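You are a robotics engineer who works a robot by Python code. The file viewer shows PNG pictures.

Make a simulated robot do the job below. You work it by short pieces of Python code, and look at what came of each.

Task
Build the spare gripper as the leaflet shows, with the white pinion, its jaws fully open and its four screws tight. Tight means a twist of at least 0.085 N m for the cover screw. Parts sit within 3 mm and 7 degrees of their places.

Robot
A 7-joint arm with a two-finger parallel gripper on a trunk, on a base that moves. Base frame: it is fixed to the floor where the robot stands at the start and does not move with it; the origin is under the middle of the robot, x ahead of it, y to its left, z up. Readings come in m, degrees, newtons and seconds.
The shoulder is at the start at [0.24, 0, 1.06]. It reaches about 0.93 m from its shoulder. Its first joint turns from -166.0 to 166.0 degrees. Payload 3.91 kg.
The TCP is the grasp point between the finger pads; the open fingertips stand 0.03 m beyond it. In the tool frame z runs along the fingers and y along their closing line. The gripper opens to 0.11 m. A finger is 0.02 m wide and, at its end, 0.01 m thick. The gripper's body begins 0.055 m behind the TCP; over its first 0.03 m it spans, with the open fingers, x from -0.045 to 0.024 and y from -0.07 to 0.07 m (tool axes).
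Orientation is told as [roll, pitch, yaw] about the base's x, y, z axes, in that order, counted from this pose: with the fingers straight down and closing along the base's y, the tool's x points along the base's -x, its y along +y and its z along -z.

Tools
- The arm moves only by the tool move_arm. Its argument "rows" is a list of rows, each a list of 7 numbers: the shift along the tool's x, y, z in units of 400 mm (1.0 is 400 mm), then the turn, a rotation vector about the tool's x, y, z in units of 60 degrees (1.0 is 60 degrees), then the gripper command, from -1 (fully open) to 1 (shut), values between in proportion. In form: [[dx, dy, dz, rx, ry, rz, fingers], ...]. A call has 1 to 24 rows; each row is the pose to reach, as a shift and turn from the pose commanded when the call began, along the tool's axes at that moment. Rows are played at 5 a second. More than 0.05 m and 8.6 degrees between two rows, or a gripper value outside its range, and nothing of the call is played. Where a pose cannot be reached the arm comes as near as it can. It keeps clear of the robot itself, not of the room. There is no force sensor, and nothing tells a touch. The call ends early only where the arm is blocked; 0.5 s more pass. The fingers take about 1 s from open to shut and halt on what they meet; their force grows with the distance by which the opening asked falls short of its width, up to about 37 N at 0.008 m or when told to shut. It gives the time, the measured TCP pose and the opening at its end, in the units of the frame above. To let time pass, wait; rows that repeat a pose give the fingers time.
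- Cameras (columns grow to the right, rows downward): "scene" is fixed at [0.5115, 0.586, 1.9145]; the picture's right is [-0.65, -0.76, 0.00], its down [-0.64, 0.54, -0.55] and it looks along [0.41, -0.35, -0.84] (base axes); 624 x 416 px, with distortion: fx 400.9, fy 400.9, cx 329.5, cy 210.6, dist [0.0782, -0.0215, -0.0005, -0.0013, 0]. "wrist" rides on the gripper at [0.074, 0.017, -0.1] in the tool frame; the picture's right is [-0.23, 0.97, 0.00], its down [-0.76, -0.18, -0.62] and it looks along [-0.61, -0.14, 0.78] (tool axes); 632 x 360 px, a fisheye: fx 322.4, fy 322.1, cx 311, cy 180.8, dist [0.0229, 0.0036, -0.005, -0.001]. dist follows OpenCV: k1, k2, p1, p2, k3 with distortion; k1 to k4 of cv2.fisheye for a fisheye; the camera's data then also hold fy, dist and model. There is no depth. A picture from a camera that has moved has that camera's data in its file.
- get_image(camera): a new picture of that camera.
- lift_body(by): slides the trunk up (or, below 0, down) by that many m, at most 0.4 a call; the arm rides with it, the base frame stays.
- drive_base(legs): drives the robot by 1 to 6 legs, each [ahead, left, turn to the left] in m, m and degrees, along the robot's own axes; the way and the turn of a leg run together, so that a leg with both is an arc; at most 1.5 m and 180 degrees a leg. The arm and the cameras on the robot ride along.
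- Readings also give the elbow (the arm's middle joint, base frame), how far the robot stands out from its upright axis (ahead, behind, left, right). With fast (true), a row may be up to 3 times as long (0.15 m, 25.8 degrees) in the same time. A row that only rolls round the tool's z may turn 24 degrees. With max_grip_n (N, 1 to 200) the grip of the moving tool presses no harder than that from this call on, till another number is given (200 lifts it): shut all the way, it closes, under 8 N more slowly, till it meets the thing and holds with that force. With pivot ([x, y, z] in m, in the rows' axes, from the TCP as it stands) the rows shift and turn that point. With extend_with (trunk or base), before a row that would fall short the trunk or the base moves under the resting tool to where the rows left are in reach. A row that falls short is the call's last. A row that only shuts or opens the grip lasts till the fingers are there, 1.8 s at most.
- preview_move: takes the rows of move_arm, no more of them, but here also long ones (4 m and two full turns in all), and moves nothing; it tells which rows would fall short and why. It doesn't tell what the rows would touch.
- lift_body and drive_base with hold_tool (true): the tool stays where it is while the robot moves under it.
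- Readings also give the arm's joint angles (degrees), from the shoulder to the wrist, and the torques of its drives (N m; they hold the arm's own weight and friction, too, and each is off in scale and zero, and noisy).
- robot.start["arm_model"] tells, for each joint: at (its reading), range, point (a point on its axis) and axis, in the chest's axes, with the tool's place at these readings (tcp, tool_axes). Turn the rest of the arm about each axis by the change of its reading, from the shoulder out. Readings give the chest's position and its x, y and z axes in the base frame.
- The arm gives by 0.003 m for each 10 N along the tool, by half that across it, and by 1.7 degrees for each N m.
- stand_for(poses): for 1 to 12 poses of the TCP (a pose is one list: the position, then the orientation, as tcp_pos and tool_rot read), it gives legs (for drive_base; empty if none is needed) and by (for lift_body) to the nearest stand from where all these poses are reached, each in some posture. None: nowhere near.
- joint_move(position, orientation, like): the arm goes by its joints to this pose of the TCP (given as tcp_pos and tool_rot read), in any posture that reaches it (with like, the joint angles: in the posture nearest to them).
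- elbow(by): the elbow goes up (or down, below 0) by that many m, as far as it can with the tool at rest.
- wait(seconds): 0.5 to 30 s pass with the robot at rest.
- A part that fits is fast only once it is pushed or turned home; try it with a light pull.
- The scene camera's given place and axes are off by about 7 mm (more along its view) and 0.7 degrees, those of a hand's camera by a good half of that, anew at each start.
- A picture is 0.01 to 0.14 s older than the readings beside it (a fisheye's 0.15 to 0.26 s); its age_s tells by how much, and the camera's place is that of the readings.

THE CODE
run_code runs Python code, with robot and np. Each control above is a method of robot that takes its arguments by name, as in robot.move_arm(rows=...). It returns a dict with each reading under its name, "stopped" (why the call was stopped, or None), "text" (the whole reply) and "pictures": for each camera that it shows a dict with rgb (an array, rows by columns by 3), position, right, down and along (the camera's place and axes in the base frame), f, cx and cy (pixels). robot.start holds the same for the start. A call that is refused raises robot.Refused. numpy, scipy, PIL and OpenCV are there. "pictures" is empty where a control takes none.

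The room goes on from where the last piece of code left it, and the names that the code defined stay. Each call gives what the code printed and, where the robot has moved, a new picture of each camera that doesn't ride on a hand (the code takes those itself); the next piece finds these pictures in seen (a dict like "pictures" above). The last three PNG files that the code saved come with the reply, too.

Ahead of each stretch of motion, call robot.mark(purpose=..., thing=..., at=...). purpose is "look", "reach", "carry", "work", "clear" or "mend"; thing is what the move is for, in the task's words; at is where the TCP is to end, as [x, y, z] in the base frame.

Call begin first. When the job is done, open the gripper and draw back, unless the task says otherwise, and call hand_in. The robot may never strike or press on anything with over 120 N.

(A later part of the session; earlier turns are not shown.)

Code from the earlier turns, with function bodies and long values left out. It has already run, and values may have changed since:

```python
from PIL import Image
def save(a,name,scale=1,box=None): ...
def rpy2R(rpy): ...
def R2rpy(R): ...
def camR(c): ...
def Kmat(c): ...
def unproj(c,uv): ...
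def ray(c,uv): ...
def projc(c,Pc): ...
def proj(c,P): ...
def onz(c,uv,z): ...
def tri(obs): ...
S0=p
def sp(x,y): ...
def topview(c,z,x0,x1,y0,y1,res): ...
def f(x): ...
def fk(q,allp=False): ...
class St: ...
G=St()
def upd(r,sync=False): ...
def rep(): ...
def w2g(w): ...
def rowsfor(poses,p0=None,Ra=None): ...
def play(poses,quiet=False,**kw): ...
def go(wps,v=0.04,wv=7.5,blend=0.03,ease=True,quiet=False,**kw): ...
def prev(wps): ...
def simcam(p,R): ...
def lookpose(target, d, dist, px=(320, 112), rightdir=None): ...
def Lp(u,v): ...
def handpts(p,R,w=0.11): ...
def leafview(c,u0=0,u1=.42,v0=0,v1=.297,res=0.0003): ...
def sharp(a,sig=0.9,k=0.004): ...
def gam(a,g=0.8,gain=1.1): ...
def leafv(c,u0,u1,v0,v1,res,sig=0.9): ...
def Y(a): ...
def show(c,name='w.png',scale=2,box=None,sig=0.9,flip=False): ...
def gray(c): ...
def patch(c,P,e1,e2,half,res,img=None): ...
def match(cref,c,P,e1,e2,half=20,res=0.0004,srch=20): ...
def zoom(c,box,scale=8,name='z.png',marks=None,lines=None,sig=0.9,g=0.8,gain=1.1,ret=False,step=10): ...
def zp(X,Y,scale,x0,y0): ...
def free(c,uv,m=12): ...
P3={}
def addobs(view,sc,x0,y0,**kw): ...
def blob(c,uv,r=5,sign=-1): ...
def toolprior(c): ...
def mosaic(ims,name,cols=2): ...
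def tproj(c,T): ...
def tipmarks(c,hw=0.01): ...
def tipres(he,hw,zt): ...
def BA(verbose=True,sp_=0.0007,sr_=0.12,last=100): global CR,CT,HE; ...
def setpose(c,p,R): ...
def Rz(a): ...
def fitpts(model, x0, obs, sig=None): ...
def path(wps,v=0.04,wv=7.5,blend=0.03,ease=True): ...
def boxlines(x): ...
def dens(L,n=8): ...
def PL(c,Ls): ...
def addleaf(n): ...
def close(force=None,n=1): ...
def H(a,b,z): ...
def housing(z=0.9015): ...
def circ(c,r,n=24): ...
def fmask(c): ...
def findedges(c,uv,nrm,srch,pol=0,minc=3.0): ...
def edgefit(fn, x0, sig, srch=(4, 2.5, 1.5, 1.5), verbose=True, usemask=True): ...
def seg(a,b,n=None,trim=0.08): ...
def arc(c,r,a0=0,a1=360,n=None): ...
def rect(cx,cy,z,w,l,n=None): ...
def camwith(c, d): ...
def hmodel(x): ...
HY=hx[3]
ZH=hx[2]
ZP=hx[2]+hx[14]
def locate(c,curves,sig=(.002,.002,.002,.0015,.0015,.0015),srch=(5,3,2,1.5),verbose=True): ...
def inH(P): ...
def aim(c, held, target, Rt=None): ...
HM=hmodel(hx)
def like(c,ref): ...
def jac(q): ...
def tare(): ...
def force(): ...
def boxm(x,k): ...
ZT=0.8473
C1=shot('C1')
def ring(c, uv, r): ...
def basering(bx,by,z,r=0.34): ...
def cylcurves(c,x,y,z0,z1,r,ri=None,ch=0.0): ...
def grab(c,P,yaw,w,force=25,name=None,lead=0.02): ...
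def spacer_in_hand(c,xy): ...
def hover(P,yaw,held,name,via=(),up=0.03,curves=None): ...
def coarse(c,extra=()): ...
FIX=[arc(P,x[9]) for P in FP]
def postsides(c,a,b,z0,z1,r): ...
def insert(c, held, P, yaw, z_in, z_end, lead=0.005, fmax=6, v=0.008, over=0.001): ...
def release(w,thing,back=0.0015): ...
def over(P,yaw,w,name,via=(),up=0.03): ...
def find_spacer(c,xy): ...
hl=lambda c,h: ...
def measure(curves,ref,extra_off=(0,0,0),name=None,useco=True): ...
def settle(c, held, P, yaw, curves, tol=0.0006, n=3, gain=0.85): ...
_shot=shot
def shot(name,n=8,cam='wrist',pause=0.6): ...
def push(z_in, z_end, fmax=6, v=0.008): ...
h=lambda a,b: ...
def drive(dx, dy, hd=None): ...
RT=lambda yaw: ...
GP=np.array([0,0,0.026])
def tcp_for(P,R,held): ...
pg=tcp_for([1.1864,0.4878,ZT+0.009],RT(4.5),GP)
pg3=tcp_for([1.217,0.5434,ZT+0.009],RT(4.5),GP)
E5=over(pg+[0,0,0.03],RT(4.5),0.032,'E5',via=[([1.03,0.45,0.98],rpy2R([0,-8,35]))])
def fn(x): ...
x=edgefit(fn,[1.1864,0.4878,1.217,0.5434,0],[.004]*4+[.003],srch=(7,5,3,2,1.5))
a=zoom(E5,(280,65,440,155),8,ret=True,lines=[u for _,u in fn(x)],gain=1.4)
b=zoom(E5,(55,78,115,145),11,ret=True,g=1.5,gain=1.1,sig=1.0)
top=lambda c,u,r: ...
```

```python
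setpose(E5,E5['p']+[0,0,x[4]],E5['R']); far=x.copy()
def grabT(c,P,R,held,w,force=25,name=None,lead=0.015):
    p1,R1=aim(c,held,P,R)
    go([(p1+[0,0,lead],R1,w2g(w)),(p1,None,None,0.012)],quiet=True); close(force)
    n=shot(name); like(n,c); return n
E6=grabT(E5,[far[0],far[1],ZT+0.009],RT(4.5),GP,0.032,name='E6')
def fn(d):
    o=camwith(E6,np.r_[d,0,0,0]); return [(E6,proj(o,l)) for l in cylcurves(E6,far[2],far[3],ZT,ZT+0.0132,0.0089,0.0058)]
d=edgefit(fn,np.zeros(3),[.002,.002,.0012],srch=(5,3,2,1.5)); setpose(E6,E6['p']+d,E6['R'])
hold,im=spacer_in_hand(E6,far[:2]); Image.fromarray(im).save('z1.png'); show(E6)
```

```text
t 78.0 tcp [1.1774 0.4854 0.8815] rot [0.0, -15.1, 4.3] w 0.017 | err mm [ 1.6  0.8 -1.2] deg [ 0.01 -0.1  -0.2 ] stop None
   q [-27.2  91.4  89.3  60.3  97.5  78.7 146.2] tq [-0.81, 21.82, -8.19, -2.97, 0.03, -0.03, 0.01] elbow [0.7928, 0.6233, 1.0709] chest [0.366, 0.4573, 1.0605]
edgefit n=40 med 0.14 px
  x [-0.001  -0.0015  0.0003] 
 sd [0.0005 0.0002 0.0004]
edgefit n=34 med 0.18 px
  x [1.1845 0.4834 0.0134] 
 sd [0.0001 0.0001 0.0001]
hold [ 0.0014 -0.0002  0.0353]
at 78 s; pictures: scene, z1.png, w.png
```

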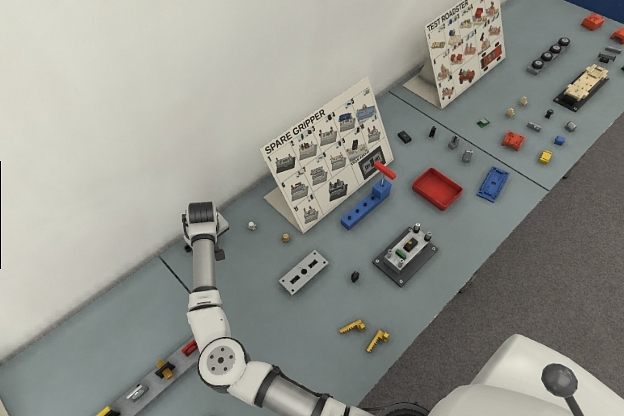

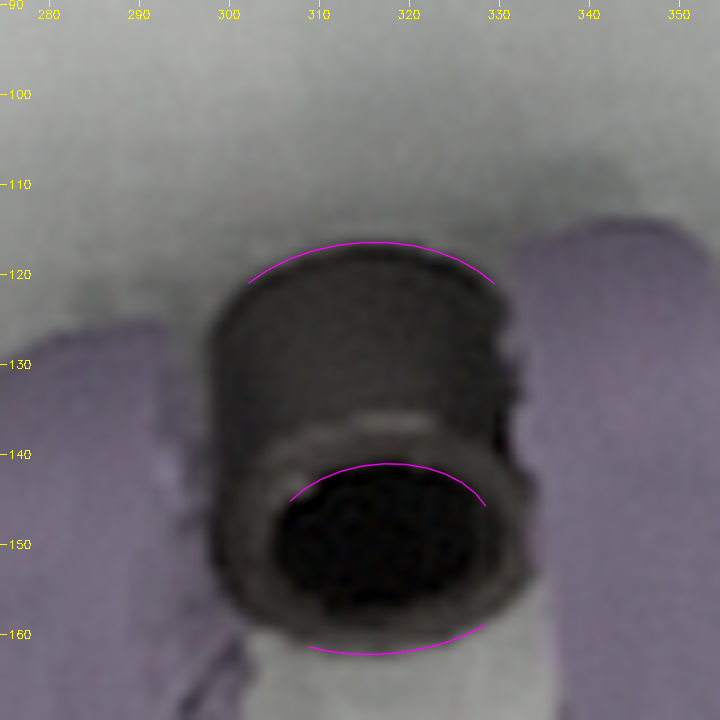

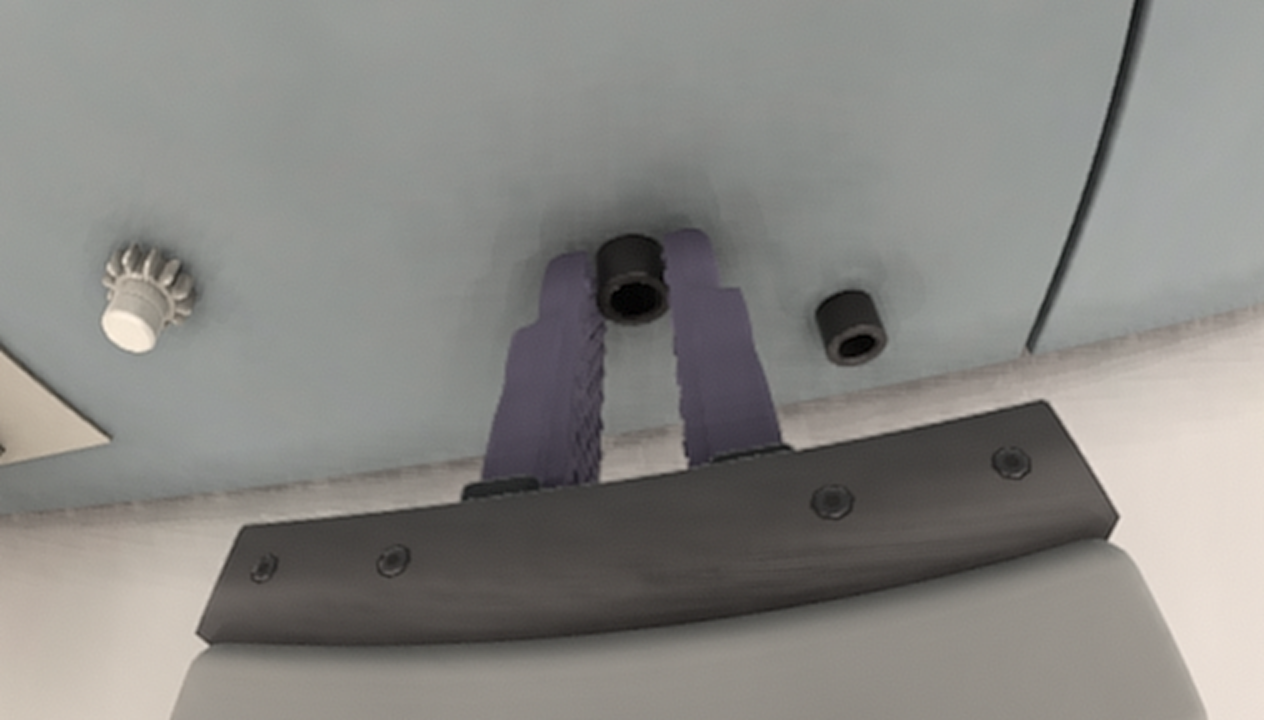

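```python
OFF=np.array([0.002,0.0,-0.0005])
def hover(P,R,held,name,via=(),up=0.025):
    R=Y(R) if np.isscalar(R) else R; p=np.array(P)-R@held-OFF
    go(list(via)+[(p+[0,0,up],R),(p,None,None,0.015)],blend=0.012)
    c=shot(name); setpose(c,c['cp']+OFF,c['cR']); return c
robot.mark(purpose='carry',thing='spacer',at=list(H(0.02,0.052,0.935)))
F6=hover(H(0.02,0.06,ZP+0.006),RT(90+HY),hold,'F6',via=[(G.p+[-0.015,0,0.06],None),([0.92,0.36,1.0],RT(50))])
coarse(F6); zoom(F6,(190,0,490,240),5,'z1.png',lines=[proj(F6,l) for l in HM+FIX])
```

```text
t 82.2 tcp [0.7984 0.1264 0.975 ] rot [0.3, -14.8, 94.3] w 0.017 | err mm [0.6 1.6 1.2] deg [-0.22  0.27 -0.1 ] stop None
   q [  3.4 109.2  90.6  97.2  68.1 101.6 -10.1] tq [-0.25, 16.18, -8.74, -5.58, -0.12, 0.43, 0.05] elbow [0.807, 0.431, 1.1789] chest [0.3664, 0.4568, 1.0606]
coarse 2 [-1.0373  0.3804 -0.1708] [-0.   0.1  0.  -0.2]
z1.png px = (X+.5)/5-.5+190, (Y+.5)/5-.5+0
at 82 s; pictures: scene, z1.png
```

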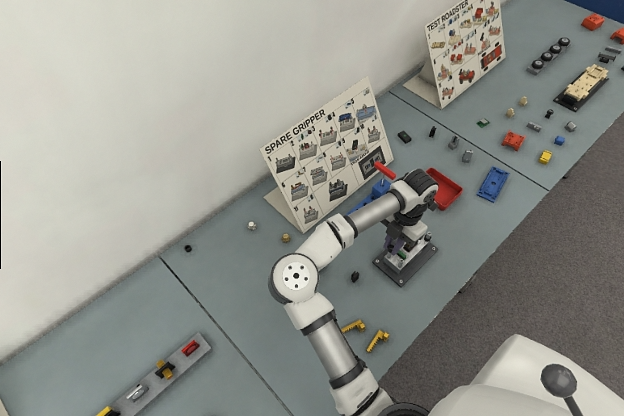

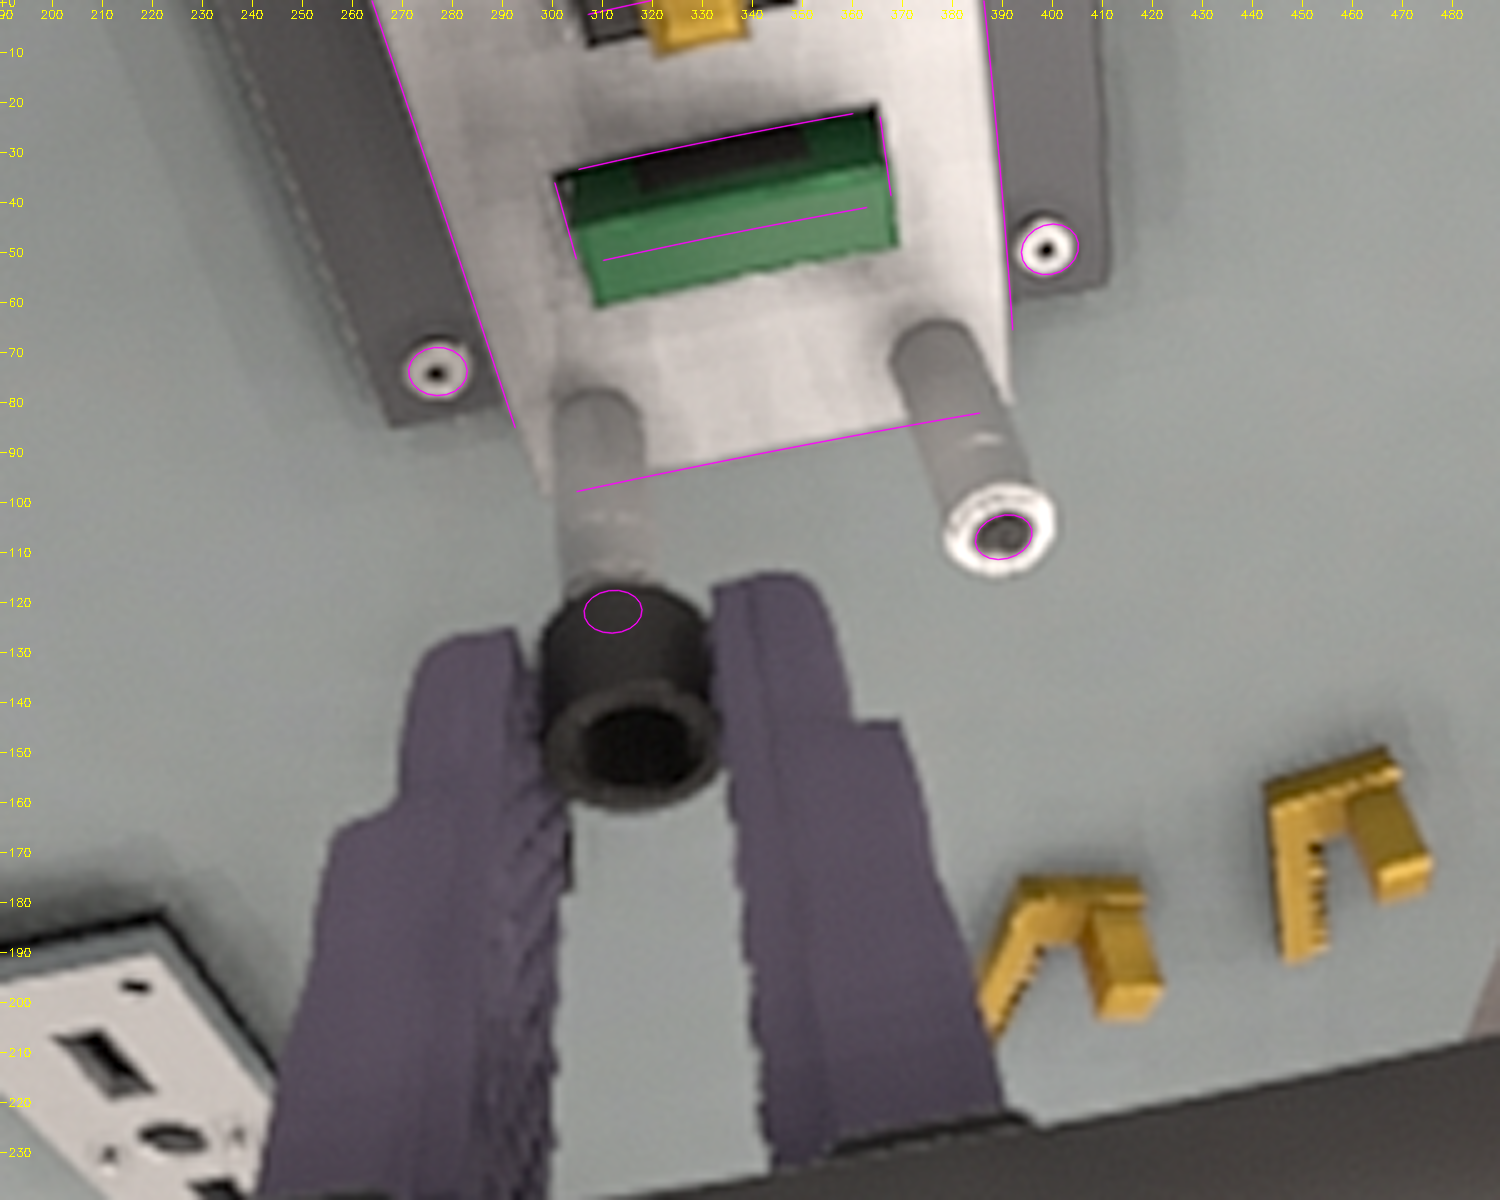

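```python
L=[HM[0][8:],HM[2][:8],HM[1][4:11],HM[11],HM[13]]+FIX
locate(F6,L,srch=(3,2,1.5))
c=settle(F6,hold,H(0.02,0.06,ZP+0.003),RT(90+HY),L,tol=0.0006,n=2)
z=inH(c['p']+c['R']@hold); print(z)
if np.hypot(z[0]-.02,z[1]-.06)<0.0009:
    ok=push(z[2]-0.0329+0.005,z[2]-0.0005)
    F7=shot('F7'); show(F7)
```

```text
edgefit n=88 med 0.30 px
  x [-0.      0.0003  0.0003 -0.0011  0.0013  0.0004] 
 sd [0.0001 0.0002 0.0002 0.0011 0.001  0.0011]
tool at [0.7987 0.1255 0.9735] [  0.0834 -14.9437  94.4769] -cmd [ 0.9  0.6 -0.3] [-0.06  0.08  0.02] -tcp [ 0.3 -0.9 -1.5]
  off mm [-1.07  0.68  3.17] deg [-0.06  0.08  0.02]
coarse 1 [ 1.3533 -0.5739 -0.0283] [-0. -0.]
tool at [0.8015 0.1253 0.97  ] [  0.1405 -14.8904  94.4123] -cmd [ 2.7  1.1 -0.7] [-0.18  0.2  -0.  ] -tcp [ 0.6  0.2 -1.5]
  off mm [ 1.71  0.23 -0.4 ] deg [-0.12  0.13 -0.03]
coarse 1 [ 1.682  -1.6496 -0.1362] [-0. -0.]
tool at [0.802  0.1245 0.9692] [  0.0465 -14.9457  94.4487] -cmd [ 4.6  0.7 -1.8] [-0.24  0.24 -0.02] -tcp [ 3.3 -0.9 -1.5]
  off mm [ 2.17 -0.52 -1.19] deg [-0.06  0.04 -0.01]
[0.0222 0.0595 0.0347]
at 83 s; pictures: scene
```

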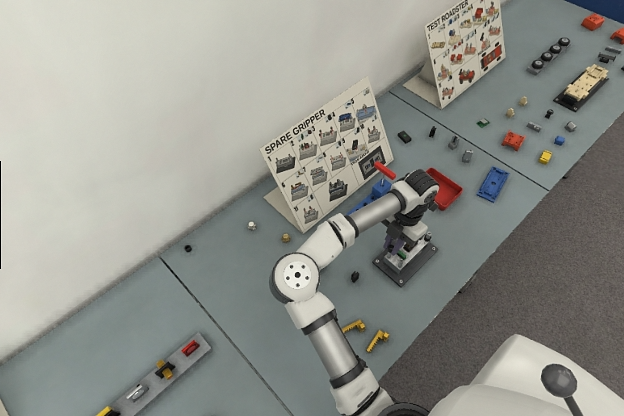

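```python
print([ (np.round(l[0],4),np.round(l[2],4),l[4]) for l in G.log[-3:]])
for i in range(2):
    r=robot.wait(seconds=0.5); upd(r); rep()
    c=measure(L,c); print(inH(c['p']+c['R']@hold),c['age_s'])
```

```text
[(array([0.7978, 0.1248, 0.9738]), array([0.7984, 0.1264, 0.975 ]), array([  3.4, 109.2,  90.6,  97.2,  68.1, 101.6, -10.1])), (array([0.7989, 0.1242, 0.9707]), array([0.8009, 0.1251, 0.9715]), array([  3.5, 109. ,  90.9,  96.9,  68.4, 101.5,  -9.8])), (array([0.7974, 0.1238, 0.971 ]), array([0.7987, 0.1254, 0.9707]), array([  3.8, 109.2,  91.1,  97. ,  68.5, 101.6, -10.1]))]
t 83.8 tcp [0.7988 0.1256 0.9707] rot [0.0, -15.1, 94.2] w 0.017 | err mm [ 1.4  1.8 -0.3] deg [-0.08  0.21 -0.28] stop None
   q [  3.8 109.2  91.1  97.   68.5 101.6 -10.1] tq [-0.75, 16.24, -8.72, -5.36, -0.19, 0.47, -0.01] elbow [0.8066, 0.4312, 1.1772] chest [0.3664, 0.4568, 1.0606]
coarse 2 [-0.7565  0.7104 -0.8516] [-0.2  0.   0.2 -0.1]
tool at [0.8008 0.1247 0.969 ] [ -0.0204 -15.0186  94.4587] -cmd [ 3.4  0.9 -2. ] [-0.16  0.18 -0.03] -tcp [ 2.  -0.9 -1.7]
[0.021  0.0598 0.0345] 0.193
t 84.3 tcp [0.7988 0.1256 0.9707] rot [0.0, -15.1, 94.2] w 0.017 | err mm [ 1.4  1.8 -0.3] deg [-0.08  0.21 -0.28] stop None
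   q [  3.8 109.2  91.1  97.   68.5 101.6 -10.1] tq [-0.8, 16.3, -8.69, -5.29, -0.15, 0.48, -0.01] elbow [0.8066, 0.4312, 1.1772] chest [0.3664, 0.4568, 1.0606]
coarse 2 [ 0.3802  0.4426 -0.717 ] [-0.1  0.   0.1 -0.1]
tool at [0.8007 0.1245 0.969 ] [ -0.0737 -15.0815  94.4577] -cmd [ 3.3  0.7 -2. ] [-0.1   0.14 -0.04] -tcp [ 1.9 -1.1 -1.7]
[0.0209 0.0597 0.0345] 0.202
at 84 s; pictures: scene
```

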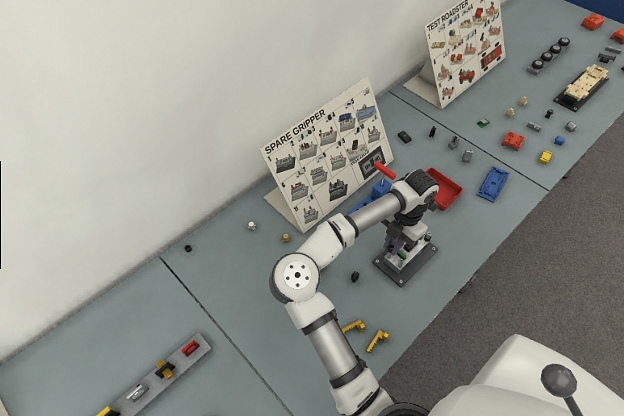

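```python
def shot(name,n=8,cam='wrist',wait=True):
    if wait and cam=='wrist' and getattr(G,'waited',None)!=G.r['clock']:
        upd(robot.wait(seconds=0.5)); G.waited=G.r['clock']
    return _shot(name,n,cam)
def push(c,held,P,z_in,z_end,fmax=6,v=0.008,R=None,lat=9):
    # centre the held point over P on the way down, stop at z_in to check the load, then go on to z_end
    R=c['R'] if R is None else R
    h=(c['p']+c['R']@held)[2]; p1,R1=aim(c,held,[P[0],P[1],h],R); tare()
    gap=h-P[2]
    go([(p1-[0,0,max(0,gap-0.002)],R1,None,0.008),(p1+[0,0,z_in-h],None,None,0.005)],blend=0.001,quiet=True); F=force()
    if F[2]<-fmax or np.hypot(F[0],F[1])>lat: print('LOAD: stopping here'); rep(); return False
    if z_end is not None:
        go([(G.p+np.r_[-F[:2]*0.00012*(np.hypot(F[0],F[1])>2.5),z_end-z_in],None)],v=v); force()
    return True
ok=push(c,hold,H(0.02,0.06,ZP),ZP-0.005,ZH+0.0003)
F7=shot('F7',wait=False); show(F7)
```

```text
push N [-2.1 -2.1 -9. ] dtq [ 1.59 -2.86  2.65  1.06 -0.3  -0.98 -0.01]
LOAD: stopping here
t 85.0 tcp [0.7975 0.124  0.9689] rot [-0.4, -15.6, 94.3] w 0.017 | err mm [ 1.1 -0.1  4.6] deg [ 0.45 -0.14 -0.28] stop None
   q [  4.1 109.   91.4  97.2  68.8 101.5 -10.5] tq [0.79, 13.44, -6.04, -4.23, -0.45, -0.5, -0.02] elbow [0.8046, 0.4296, 1.1774] chest [0.366, 0.4573, 1.0609]
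at 85 s; pictures: scene, w.png
```

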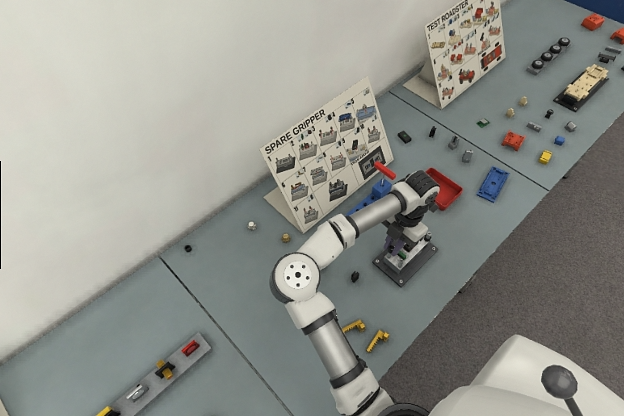

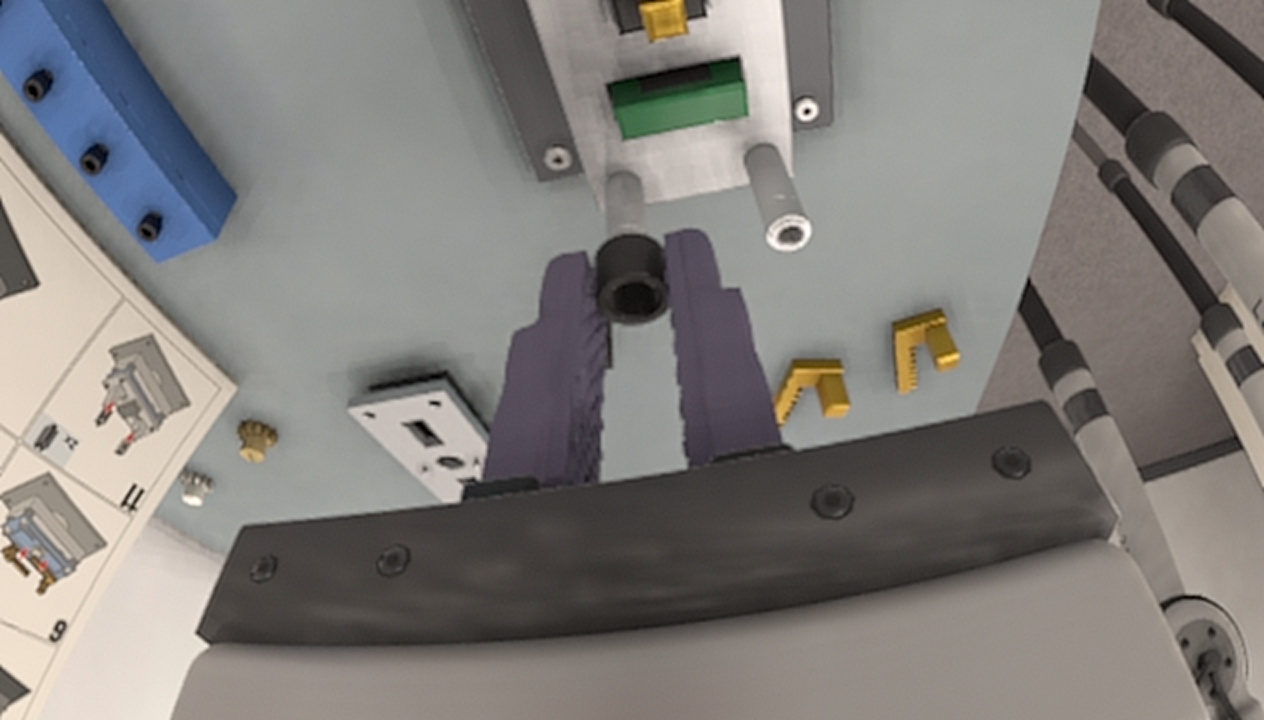

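```python
c7=measure(L,c,(0,0,0.005)); print(inH(c7['p']+c7['R']@hold)); force()
ax=c7['R']@RT(4.5).T@np.array([0,0,1.])
zoom(c7,(275,70,355,175),10,'z1.png',gain=1.6,lines=hl(c7,hold)+[(proj(c7,l),(0,255,0)) for l in [circ(H(.02,.06,ZP),0.0052),circ(H(.02,.06,ZH),0.0052)]+postsides(c7,.02,.06,ZH,ZP,0.0052)])
```

```text
coarse 2 [ 0.188   0.1901 -1.1244] [-0.2 -0.2  0.2  0.1]
tool at [0.7993 0.1246 0.9662] [ -0.1806 -15.1788  94.4736] -cmd [2.9 0.6 1.9] [ 0.01  0.04 -0.05] -tcp [ 1.8  0.6 -2.7]
[0.0196 0.0599 0.0318]
   push N [-2.1 -2.7 -8.9] dtq [ 1.39 -2.89  2.24  1.25 -0.3  -1.15  0.01]
z1.png px = (X+.5)/10-.5+275, (Y+.5)/10-.5+70
at 86 s; pictures: scene, z1.png
```

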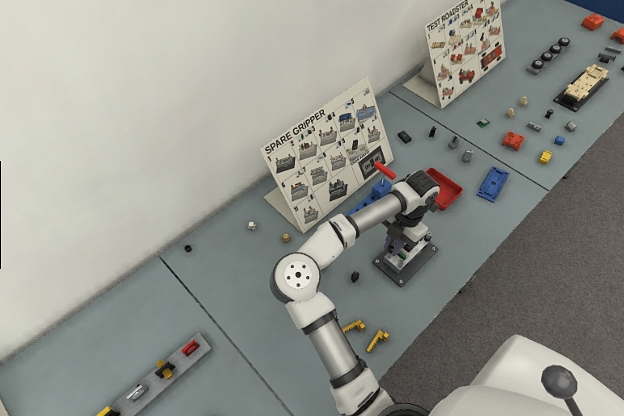

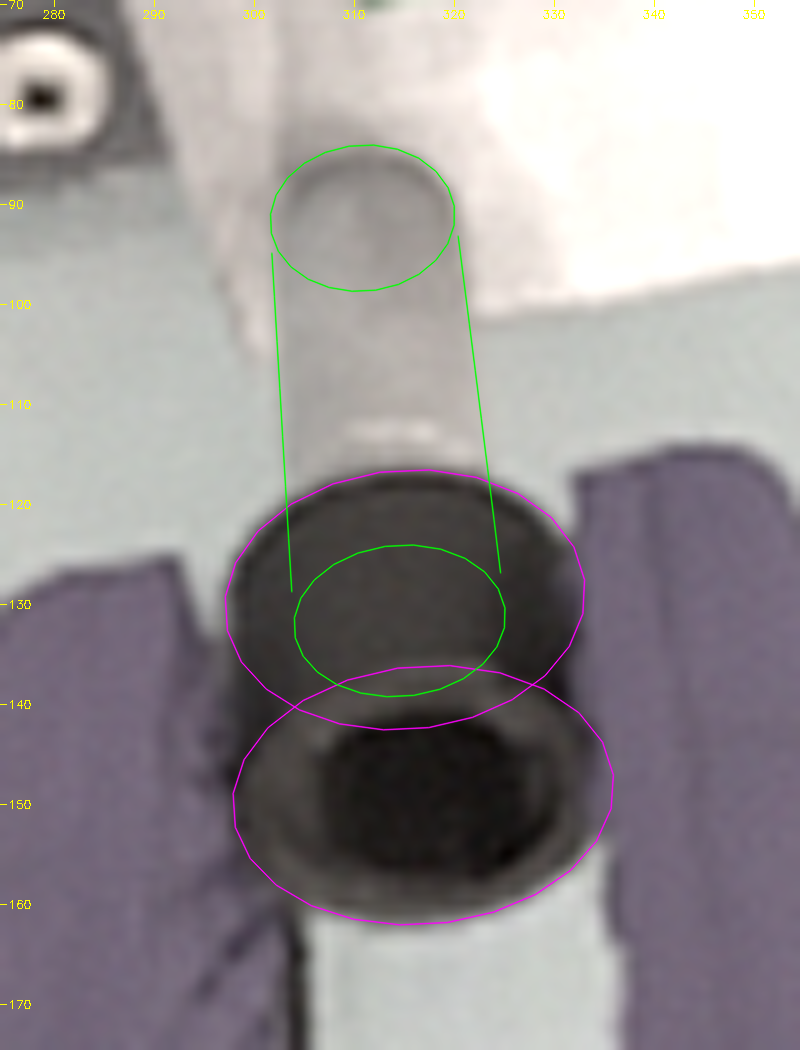

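```python
robot.mark(purpose='mend',thing='spacer',at=list(H(0.02,0.052,0.935)))
p0=G.p.copy(); dl=Rz(HY)@[0.0005,0.0011,0]
go([(p0+[0,0,0.0035],None),(p0+dl+[0,0,0.0035],None,None,0.001),(p0+dl,None)],v=0.003,blend=0.0005); F=force()
if F[2]>-5:
    robot.mark(purpose='carry',thing='spacer',at=list(H(0.02,0.052,0.935)))
    go([(G.p+np.r_[-F[:2]*0.00012*(np.hypot(F[0],F[1])>2.5),ZH-ZP+0.005],None)],v=0.008); force()
F7=shot('F7',wait=False); show(F7)
```

```text
t 87.0 tcp [0.7977 0.1244 0.9689] rot [-0.3, -15.2, 94.3] w 0.017 | err mm [ 0.9 -0.8  4.6] deg [ 0.04 -0.07 -0.26] stop None
   q [  3.8 109.   91.3  97.4  68.8 101.4 -10.5] tq [-0.66, 13.34, -5.88, -3.23, -0.71, 0.08, -0.02] elbow [0.8078, 0.4308, 1.1757] chest [0.3661, 0.457, 1.0608]
   push N [-2.8  1.4 -8.9] dtq [ 0.14 -2.96  2.81  2.06 -0.56 -0.4  -0.01]
at 87 s; pictures: scene, w.png
```

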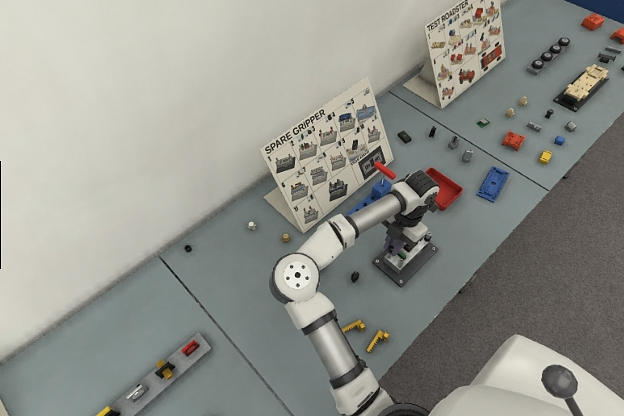

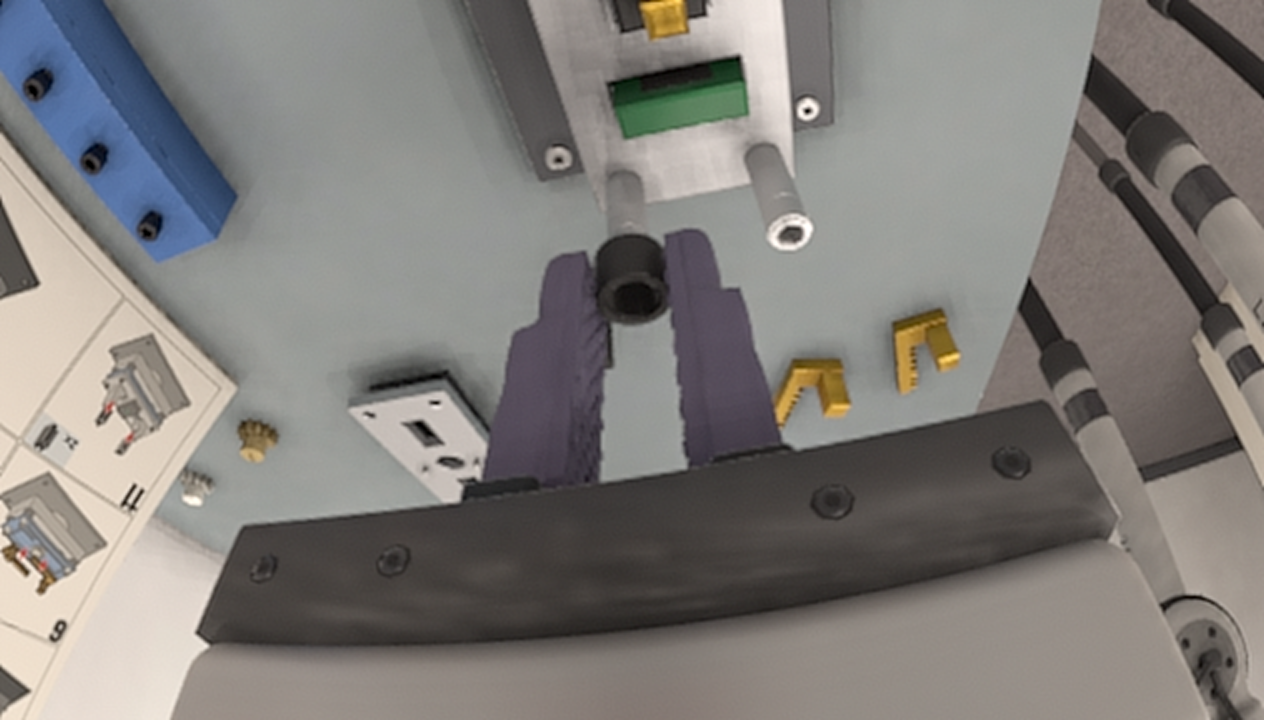

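```python
c8=measure(L,c7,(0,0,0)); print(inH(c8['p']+c8['R']@hold))
go([(G.p+[0,0,0.0065],None)],v=0.005)
c9=measure(L,c); print(inH(c9['p']+c9['R']@hold))
```

```text
coarse 2 [ 0.2106 -0.8161 -0.6254] [-0.1 -0.1  0.1  0. ]
tool at [0.7994 0.1247 0.9662] [ -0.2866 -15.1858  94.5198] -cmd [ 2.6 -0.5  1.9] [ 0.02 -0.06 -0.03] -tcp [ 1.8  0.3 -2.7]
[0.0198 0.06   0.0318]
t 88.3 tcp [0.7987 0.1262 0.9728] rot [0.0, -15.2, 94.3] w 0.017 | err mm [1.9 1.  2. ] deg [ 0.02  0.22 -0.18] stop None
   q [  3.5 109.3  90.9  97.5  68.3 101.6 -10.3] tq [-0.88, 16.73, -8.74, -5.59, -0.23, 0.57, 0.04] elbow [0.807, 0.4357, 1.1797] chest [0.3664, 0.4568, 1.0605]
coarse 2 [-0.2161  0.9787  0.0941] [ 0.  0. -0. -0.]
tool at [0.7996 0.1263 0.97  ] [ -0.1448 -15.0968  94.4357] -cmd [ 2.8  1.1 -0.8] [-0.07  0.07 -0.08] -tcp [ 0.8  0.  -2.7]
[0.02   0.0615 0.0356]
at 89 s; pictures: scene
```

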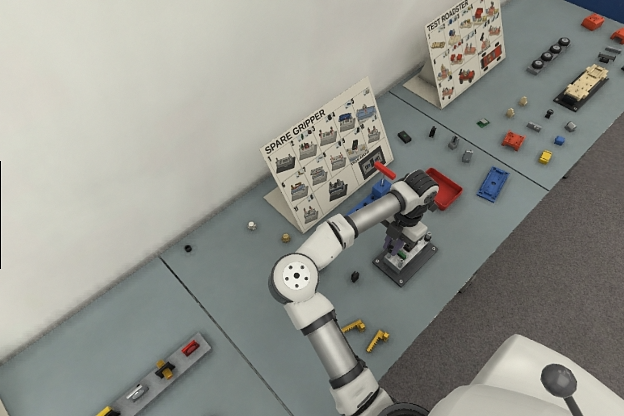

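```python
robot.mark(purpose='carry',thing='spacer',at=list(H(0.02,0.052,0.935)))
ok=push(c9,hold,H(0.02,0.0614,ZP),ZP-0.005,ZH+0.001)
F7=shot('F7',wait=False); show(F7)
```

```text
push N [-0.  -0.2  0. ] dtq [-0.03  0.15 -0.07  0.39  0.05 -0.06 -0.04]
t 91.0 tcp [0.799  0.1264 0.9391] rot [-0.2, -15.2, 94.3] w 0.017 | err mm [2.2 1.3 2.8] deg [ 0.03  0.03 -0.23] stop None
   q [  3.8 106.9  93.6  98.8  70.9  99.1 -11.2] tq [0.69, 15.64, -9.11, -4.55, -0.5, -0.24, -0.03] elbow [0.8098, 0.4327, 1.1619] chest [0.3665, 0.457, 1.0606]
   push N [-2.2 -2.6 -1. ] dtq [ 1.39 -0.41 -0.45  0.81 -0.32 -0.7  -0.04]
at 91 s; pictures: scene, w.png
```

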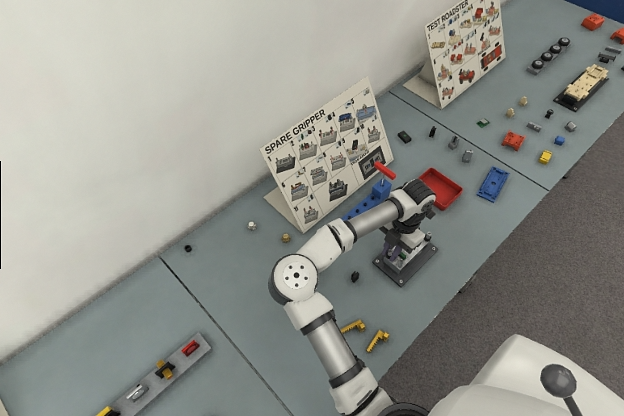

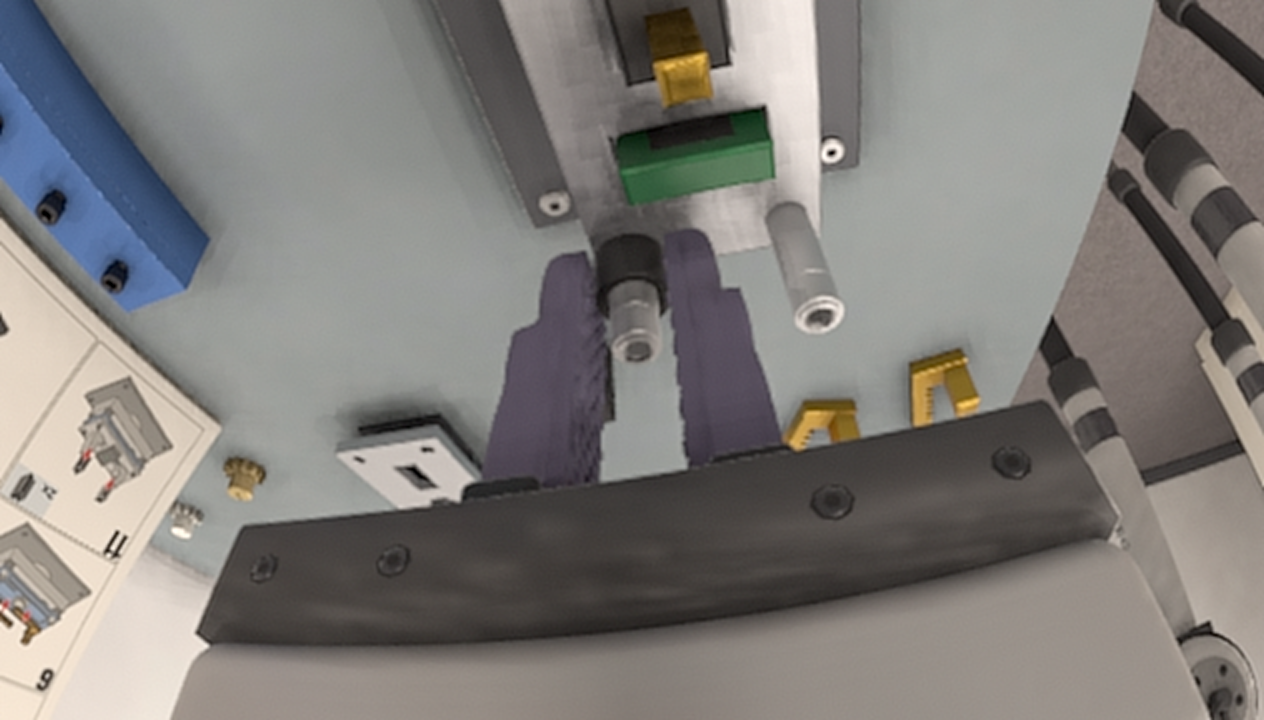

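```python
c=measure(L,c9); z=inH(c['p']+c['R']@hold); print(z)
F7=c
go([(G.p+[0,0,-0.0015],None)],v=0.004,quiet=True); force()
release(0.03,'spacer',0.0)
robot.mark(purpose='reach',thing='spacer',at=list(pg3))
OFF=np.array([0.002,0.0,-0.0015])
pg3=tcp_for([far[2],far[3],ZT+0.009],RT(4.5),GP)
E7=over(pg3+[0,0,0.025],RT(4.5),0.032,'E7',via=[(G.p+[0,0,0.05],None,None,0.03),([0.92,0.36,1.0],RT(50))]); show(E7)
def fn(x):
    o=camwith(E7,np.r_[0,0,x[2],0,0,0]); return [(E7,proj(o,l)) for l in cylcurves(E7,x[0],x[1],ZT,ZT+0.0132,0.0089,0.0058)]
x=edgefit(fn,[far[2],far[3],0],[.004,.004,.003],srch=(7,5,3,2,1.5))
```

```text
coarse 1 [0.1057 0.6003 0.0792] [0. 0.]
tool at [0.7993 0.1263 0.9361] [ -0.124  -15.0917  94.4933] -cmd [ 2.5  1.2 -0.2] [-0.08  0.09 -0.02] -tcp [ 0.3  0.  -2.9]
[0.0197 0.0616 0.0016]
   push N [-0.9 -4.5 -1. ] dtq [ 1.84 -0.22 -0.56  0.12  0.03 -0.95  0.03]
t 97.8 tcp [1.2073 0.5417 0.907 ] rot [-0.1, -14.9, 4.6] w 0.0321 | err mm [ 1.2  1.2 -0.9] deg [-0.1   0.09  0.07] stop None
   q [-23.6  93.   88.   43.7  94.4  79.5 159.4] tq [-0.72, 23.72, -6.72, -2.72, -0.06, -0.08, -0.04] elbow [0.7999, 0.6005, 1.0814] chest [0.3663, 0.4568, 1.0604]
edgefit n=40 med 0.16 px
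  x [ 1.2149  0.5412 -0.001 ] 
 sd [0.0004 0.0001 0.0005]
at 98 s; pictures: scene, w.png
```

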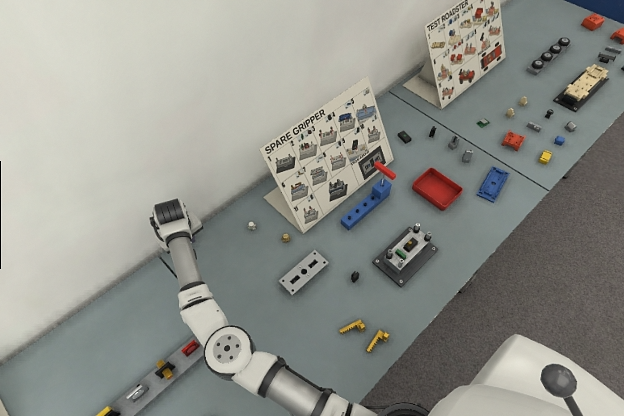

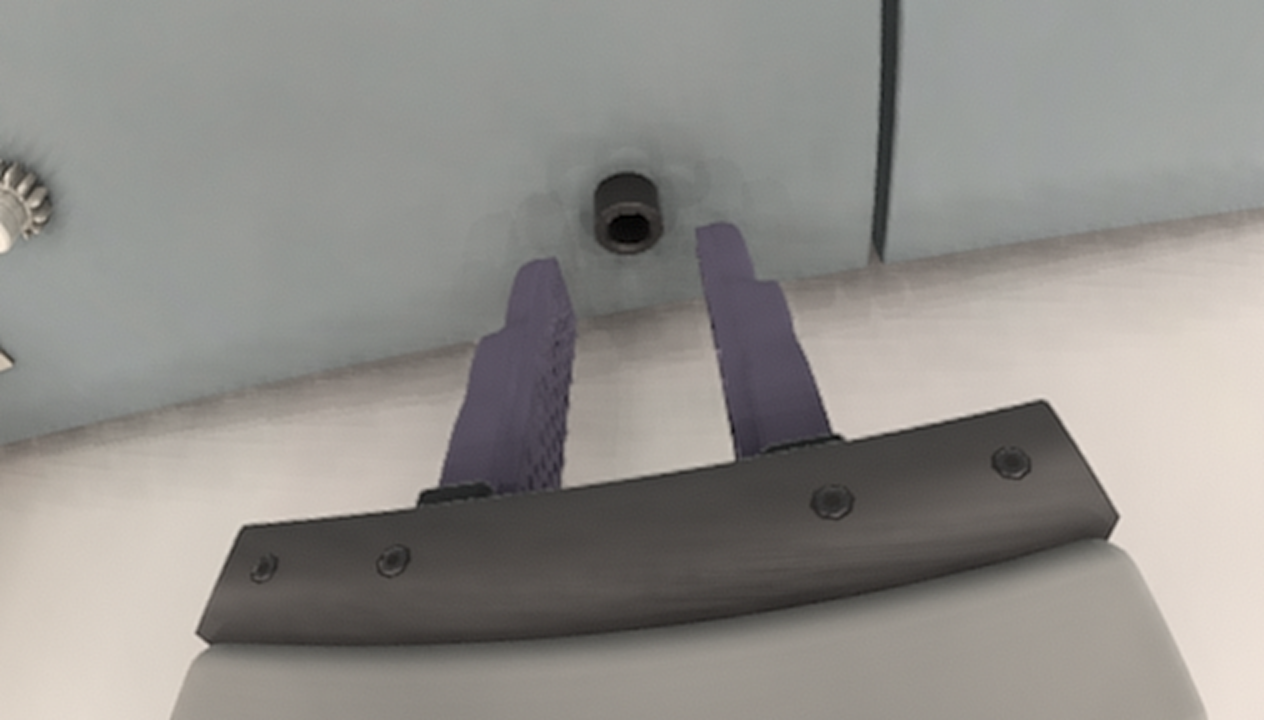

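```python
setpose(E7,E7['p']+[0,0,-0.0014],E7['R'])
xy,_=find_spacer(E7,x[:2])
E8=grabT(E7,[xy[0],xy[1],ZT+0.009],RT(4.5),GP,0.032,name='E8')
hold,im=spacer_in_hand(E8,xy); Image.fromarray(im).save('z1.png')
OFF=np.array([0.0028,0.0008,-0.001])
robot.mark(purpose='carry',thing='spacer',at=list(H(-0.02,0.052,0.935)))
F8=hover(H(-0.02,0.06,ZP+0.005),RT(90+HY),hold,'F8',via=[(G.p+[-0.02,0,0.06],None),([0.92,0.36,1.0],RT(50))])
L=[HM[0][8:],HM[2][:7],HM[1][4:11],HM[11],HM[15]]+FIX
coarse(F8); locate(F8,L,srch=(3,2,1.5)); print(inH(F8['p']+F8['R']@hold))
zoom(F8,(170,0,470,240),5,'z2.png',lines=[proj(F8,l) for l in L])
```

```text
edgefit n=40 med 0.14 px
  x [1.2147 0.5412] 
 sd [0.0001 0.0001]
t 100.5 tcp [1.2081 0.5413 0.8835] rot [-0.1, -14.9, 4.6] w 0.017 | err mm [ 2.2  0.6 -0.8] deg [-0.1   0.09  0.07] stop None
   q [-23.7  91.3  88.8  44.   95.   77.8 159.1] tq [-0.28, 23.11, -6.83, -3.14, -0.06, -0.05, 0.05] elbow [0.7976, 0.6044, 1.0717] chest [0.3664, 0.4568, 1.0604]
edgefit n=34 med 0.17 px
  x [1.2127 0.5408 0.013 ] 
 sd [0.0001 0.0001 0.0001]
hold [ 0.0043 -0.0003  0.0342]
t 105.6 tcp [0.7582 0.1261 0.9731] rot [0.4, -15.0, 94.4] w 0.017 | err mm [1.4 2.2 0.1] deg [-0.03  0.39  0.03] stop None
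   q [  3.7 111.4  90.3 102.8  64.8  99.4 -15.9] tq [-0.93, 15.52, -8.7, -5.28, -0.13, 0.39, 0.04] elbow [0.8012, 0.4331, 1.1875] chest [0.3661, 0.4566, 1.0584]
coarse 1 [-0.6056  0.4561  0.0533] [0. 0.]
edgefit n=84 med 0.32 px
  x [ 0.0006  0.0009 -0.0006 -0.001   0.0032  0.0013] 
 sd [0.0001 0.0002 0.0002 0.0012 0.0011 0.0011]
tool at [0.7596 0.1261 0.9715] [  0.191  -14.9581  94.503 ] -cmd [ 2.8  2.2 -1.5] [-0.06  0.18  0.08] -tcp [ 1.4 -0.2 -1.8]
[-0.02    0.0613  0.0373]
z2.png px = (X+.5)/5-.5+170, (Y+.5)/5-.5+0
at 106 s; pictures: scene, z1.png, z2.png
```

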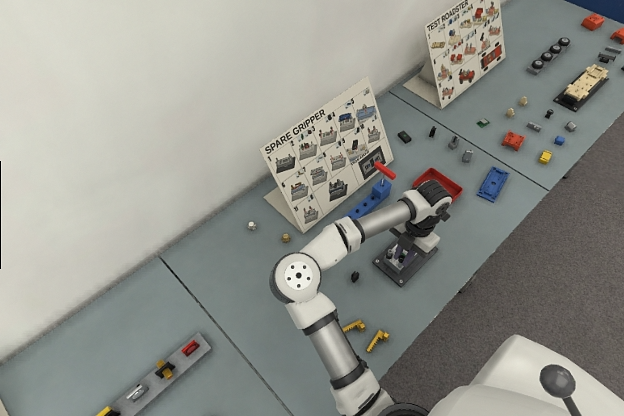

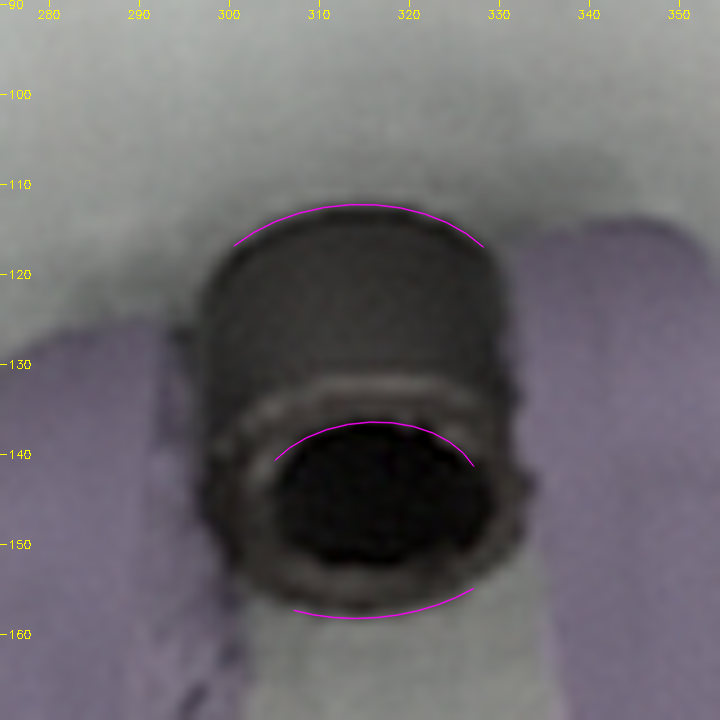

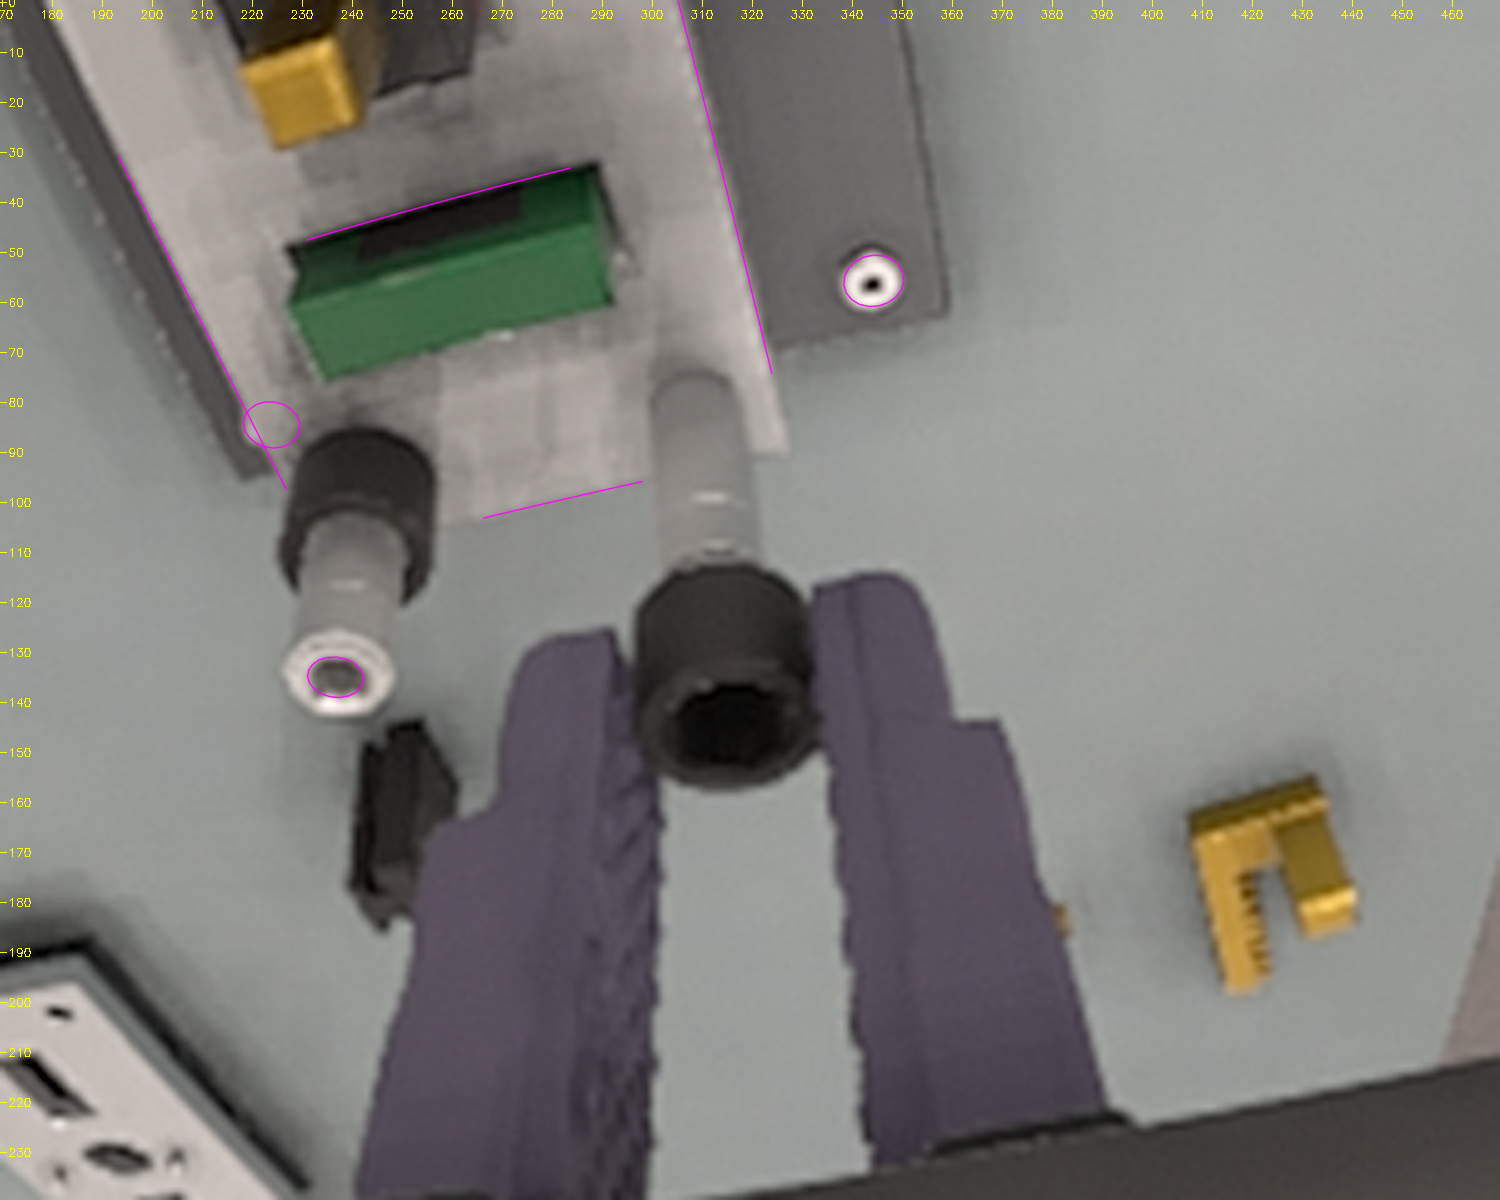

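```python
ok=push(F8,hold,H(-0.02,0.060,ZP),ZP-0.005,ZH+0.0003)
if not ok:
    c=measure(L,F8,(0,0,0.004)); print(inH(c['p']+c['R']@hold))
F9=shot('F9',wait=False); show(F9)
```

```text
push N [ 0.7 -4.4 -2.3] dtq [ 0.75 -0.57 -0.15 -0.28  0.43 -0.94  0.02]
t 108.6 tcp [0.7587 0.1244 0.9378] rot [0.1, -15.0, 94.6] w 0.017 | err mm [1.9 1.3 1.8] deg [-0.01  0.1   0.15] stop None
   q [  4.4 108.8  93.5 104.1  67.9  96.5 -16.8] tq [0.51, 15.35, -8.7, -4.64, -0.39, -0.18, -0.03] elbow [0.8099, 0.4285, 1.175] chest [0.3661, 0.4567, 1.0584]
   push N [-2.1 -2.2 -1.6] dtq [ 1.34 -0.33 -0.12  0.99 -0.18 -0.66 -0.05]
at 109 s; pictures: scene, w.png
```

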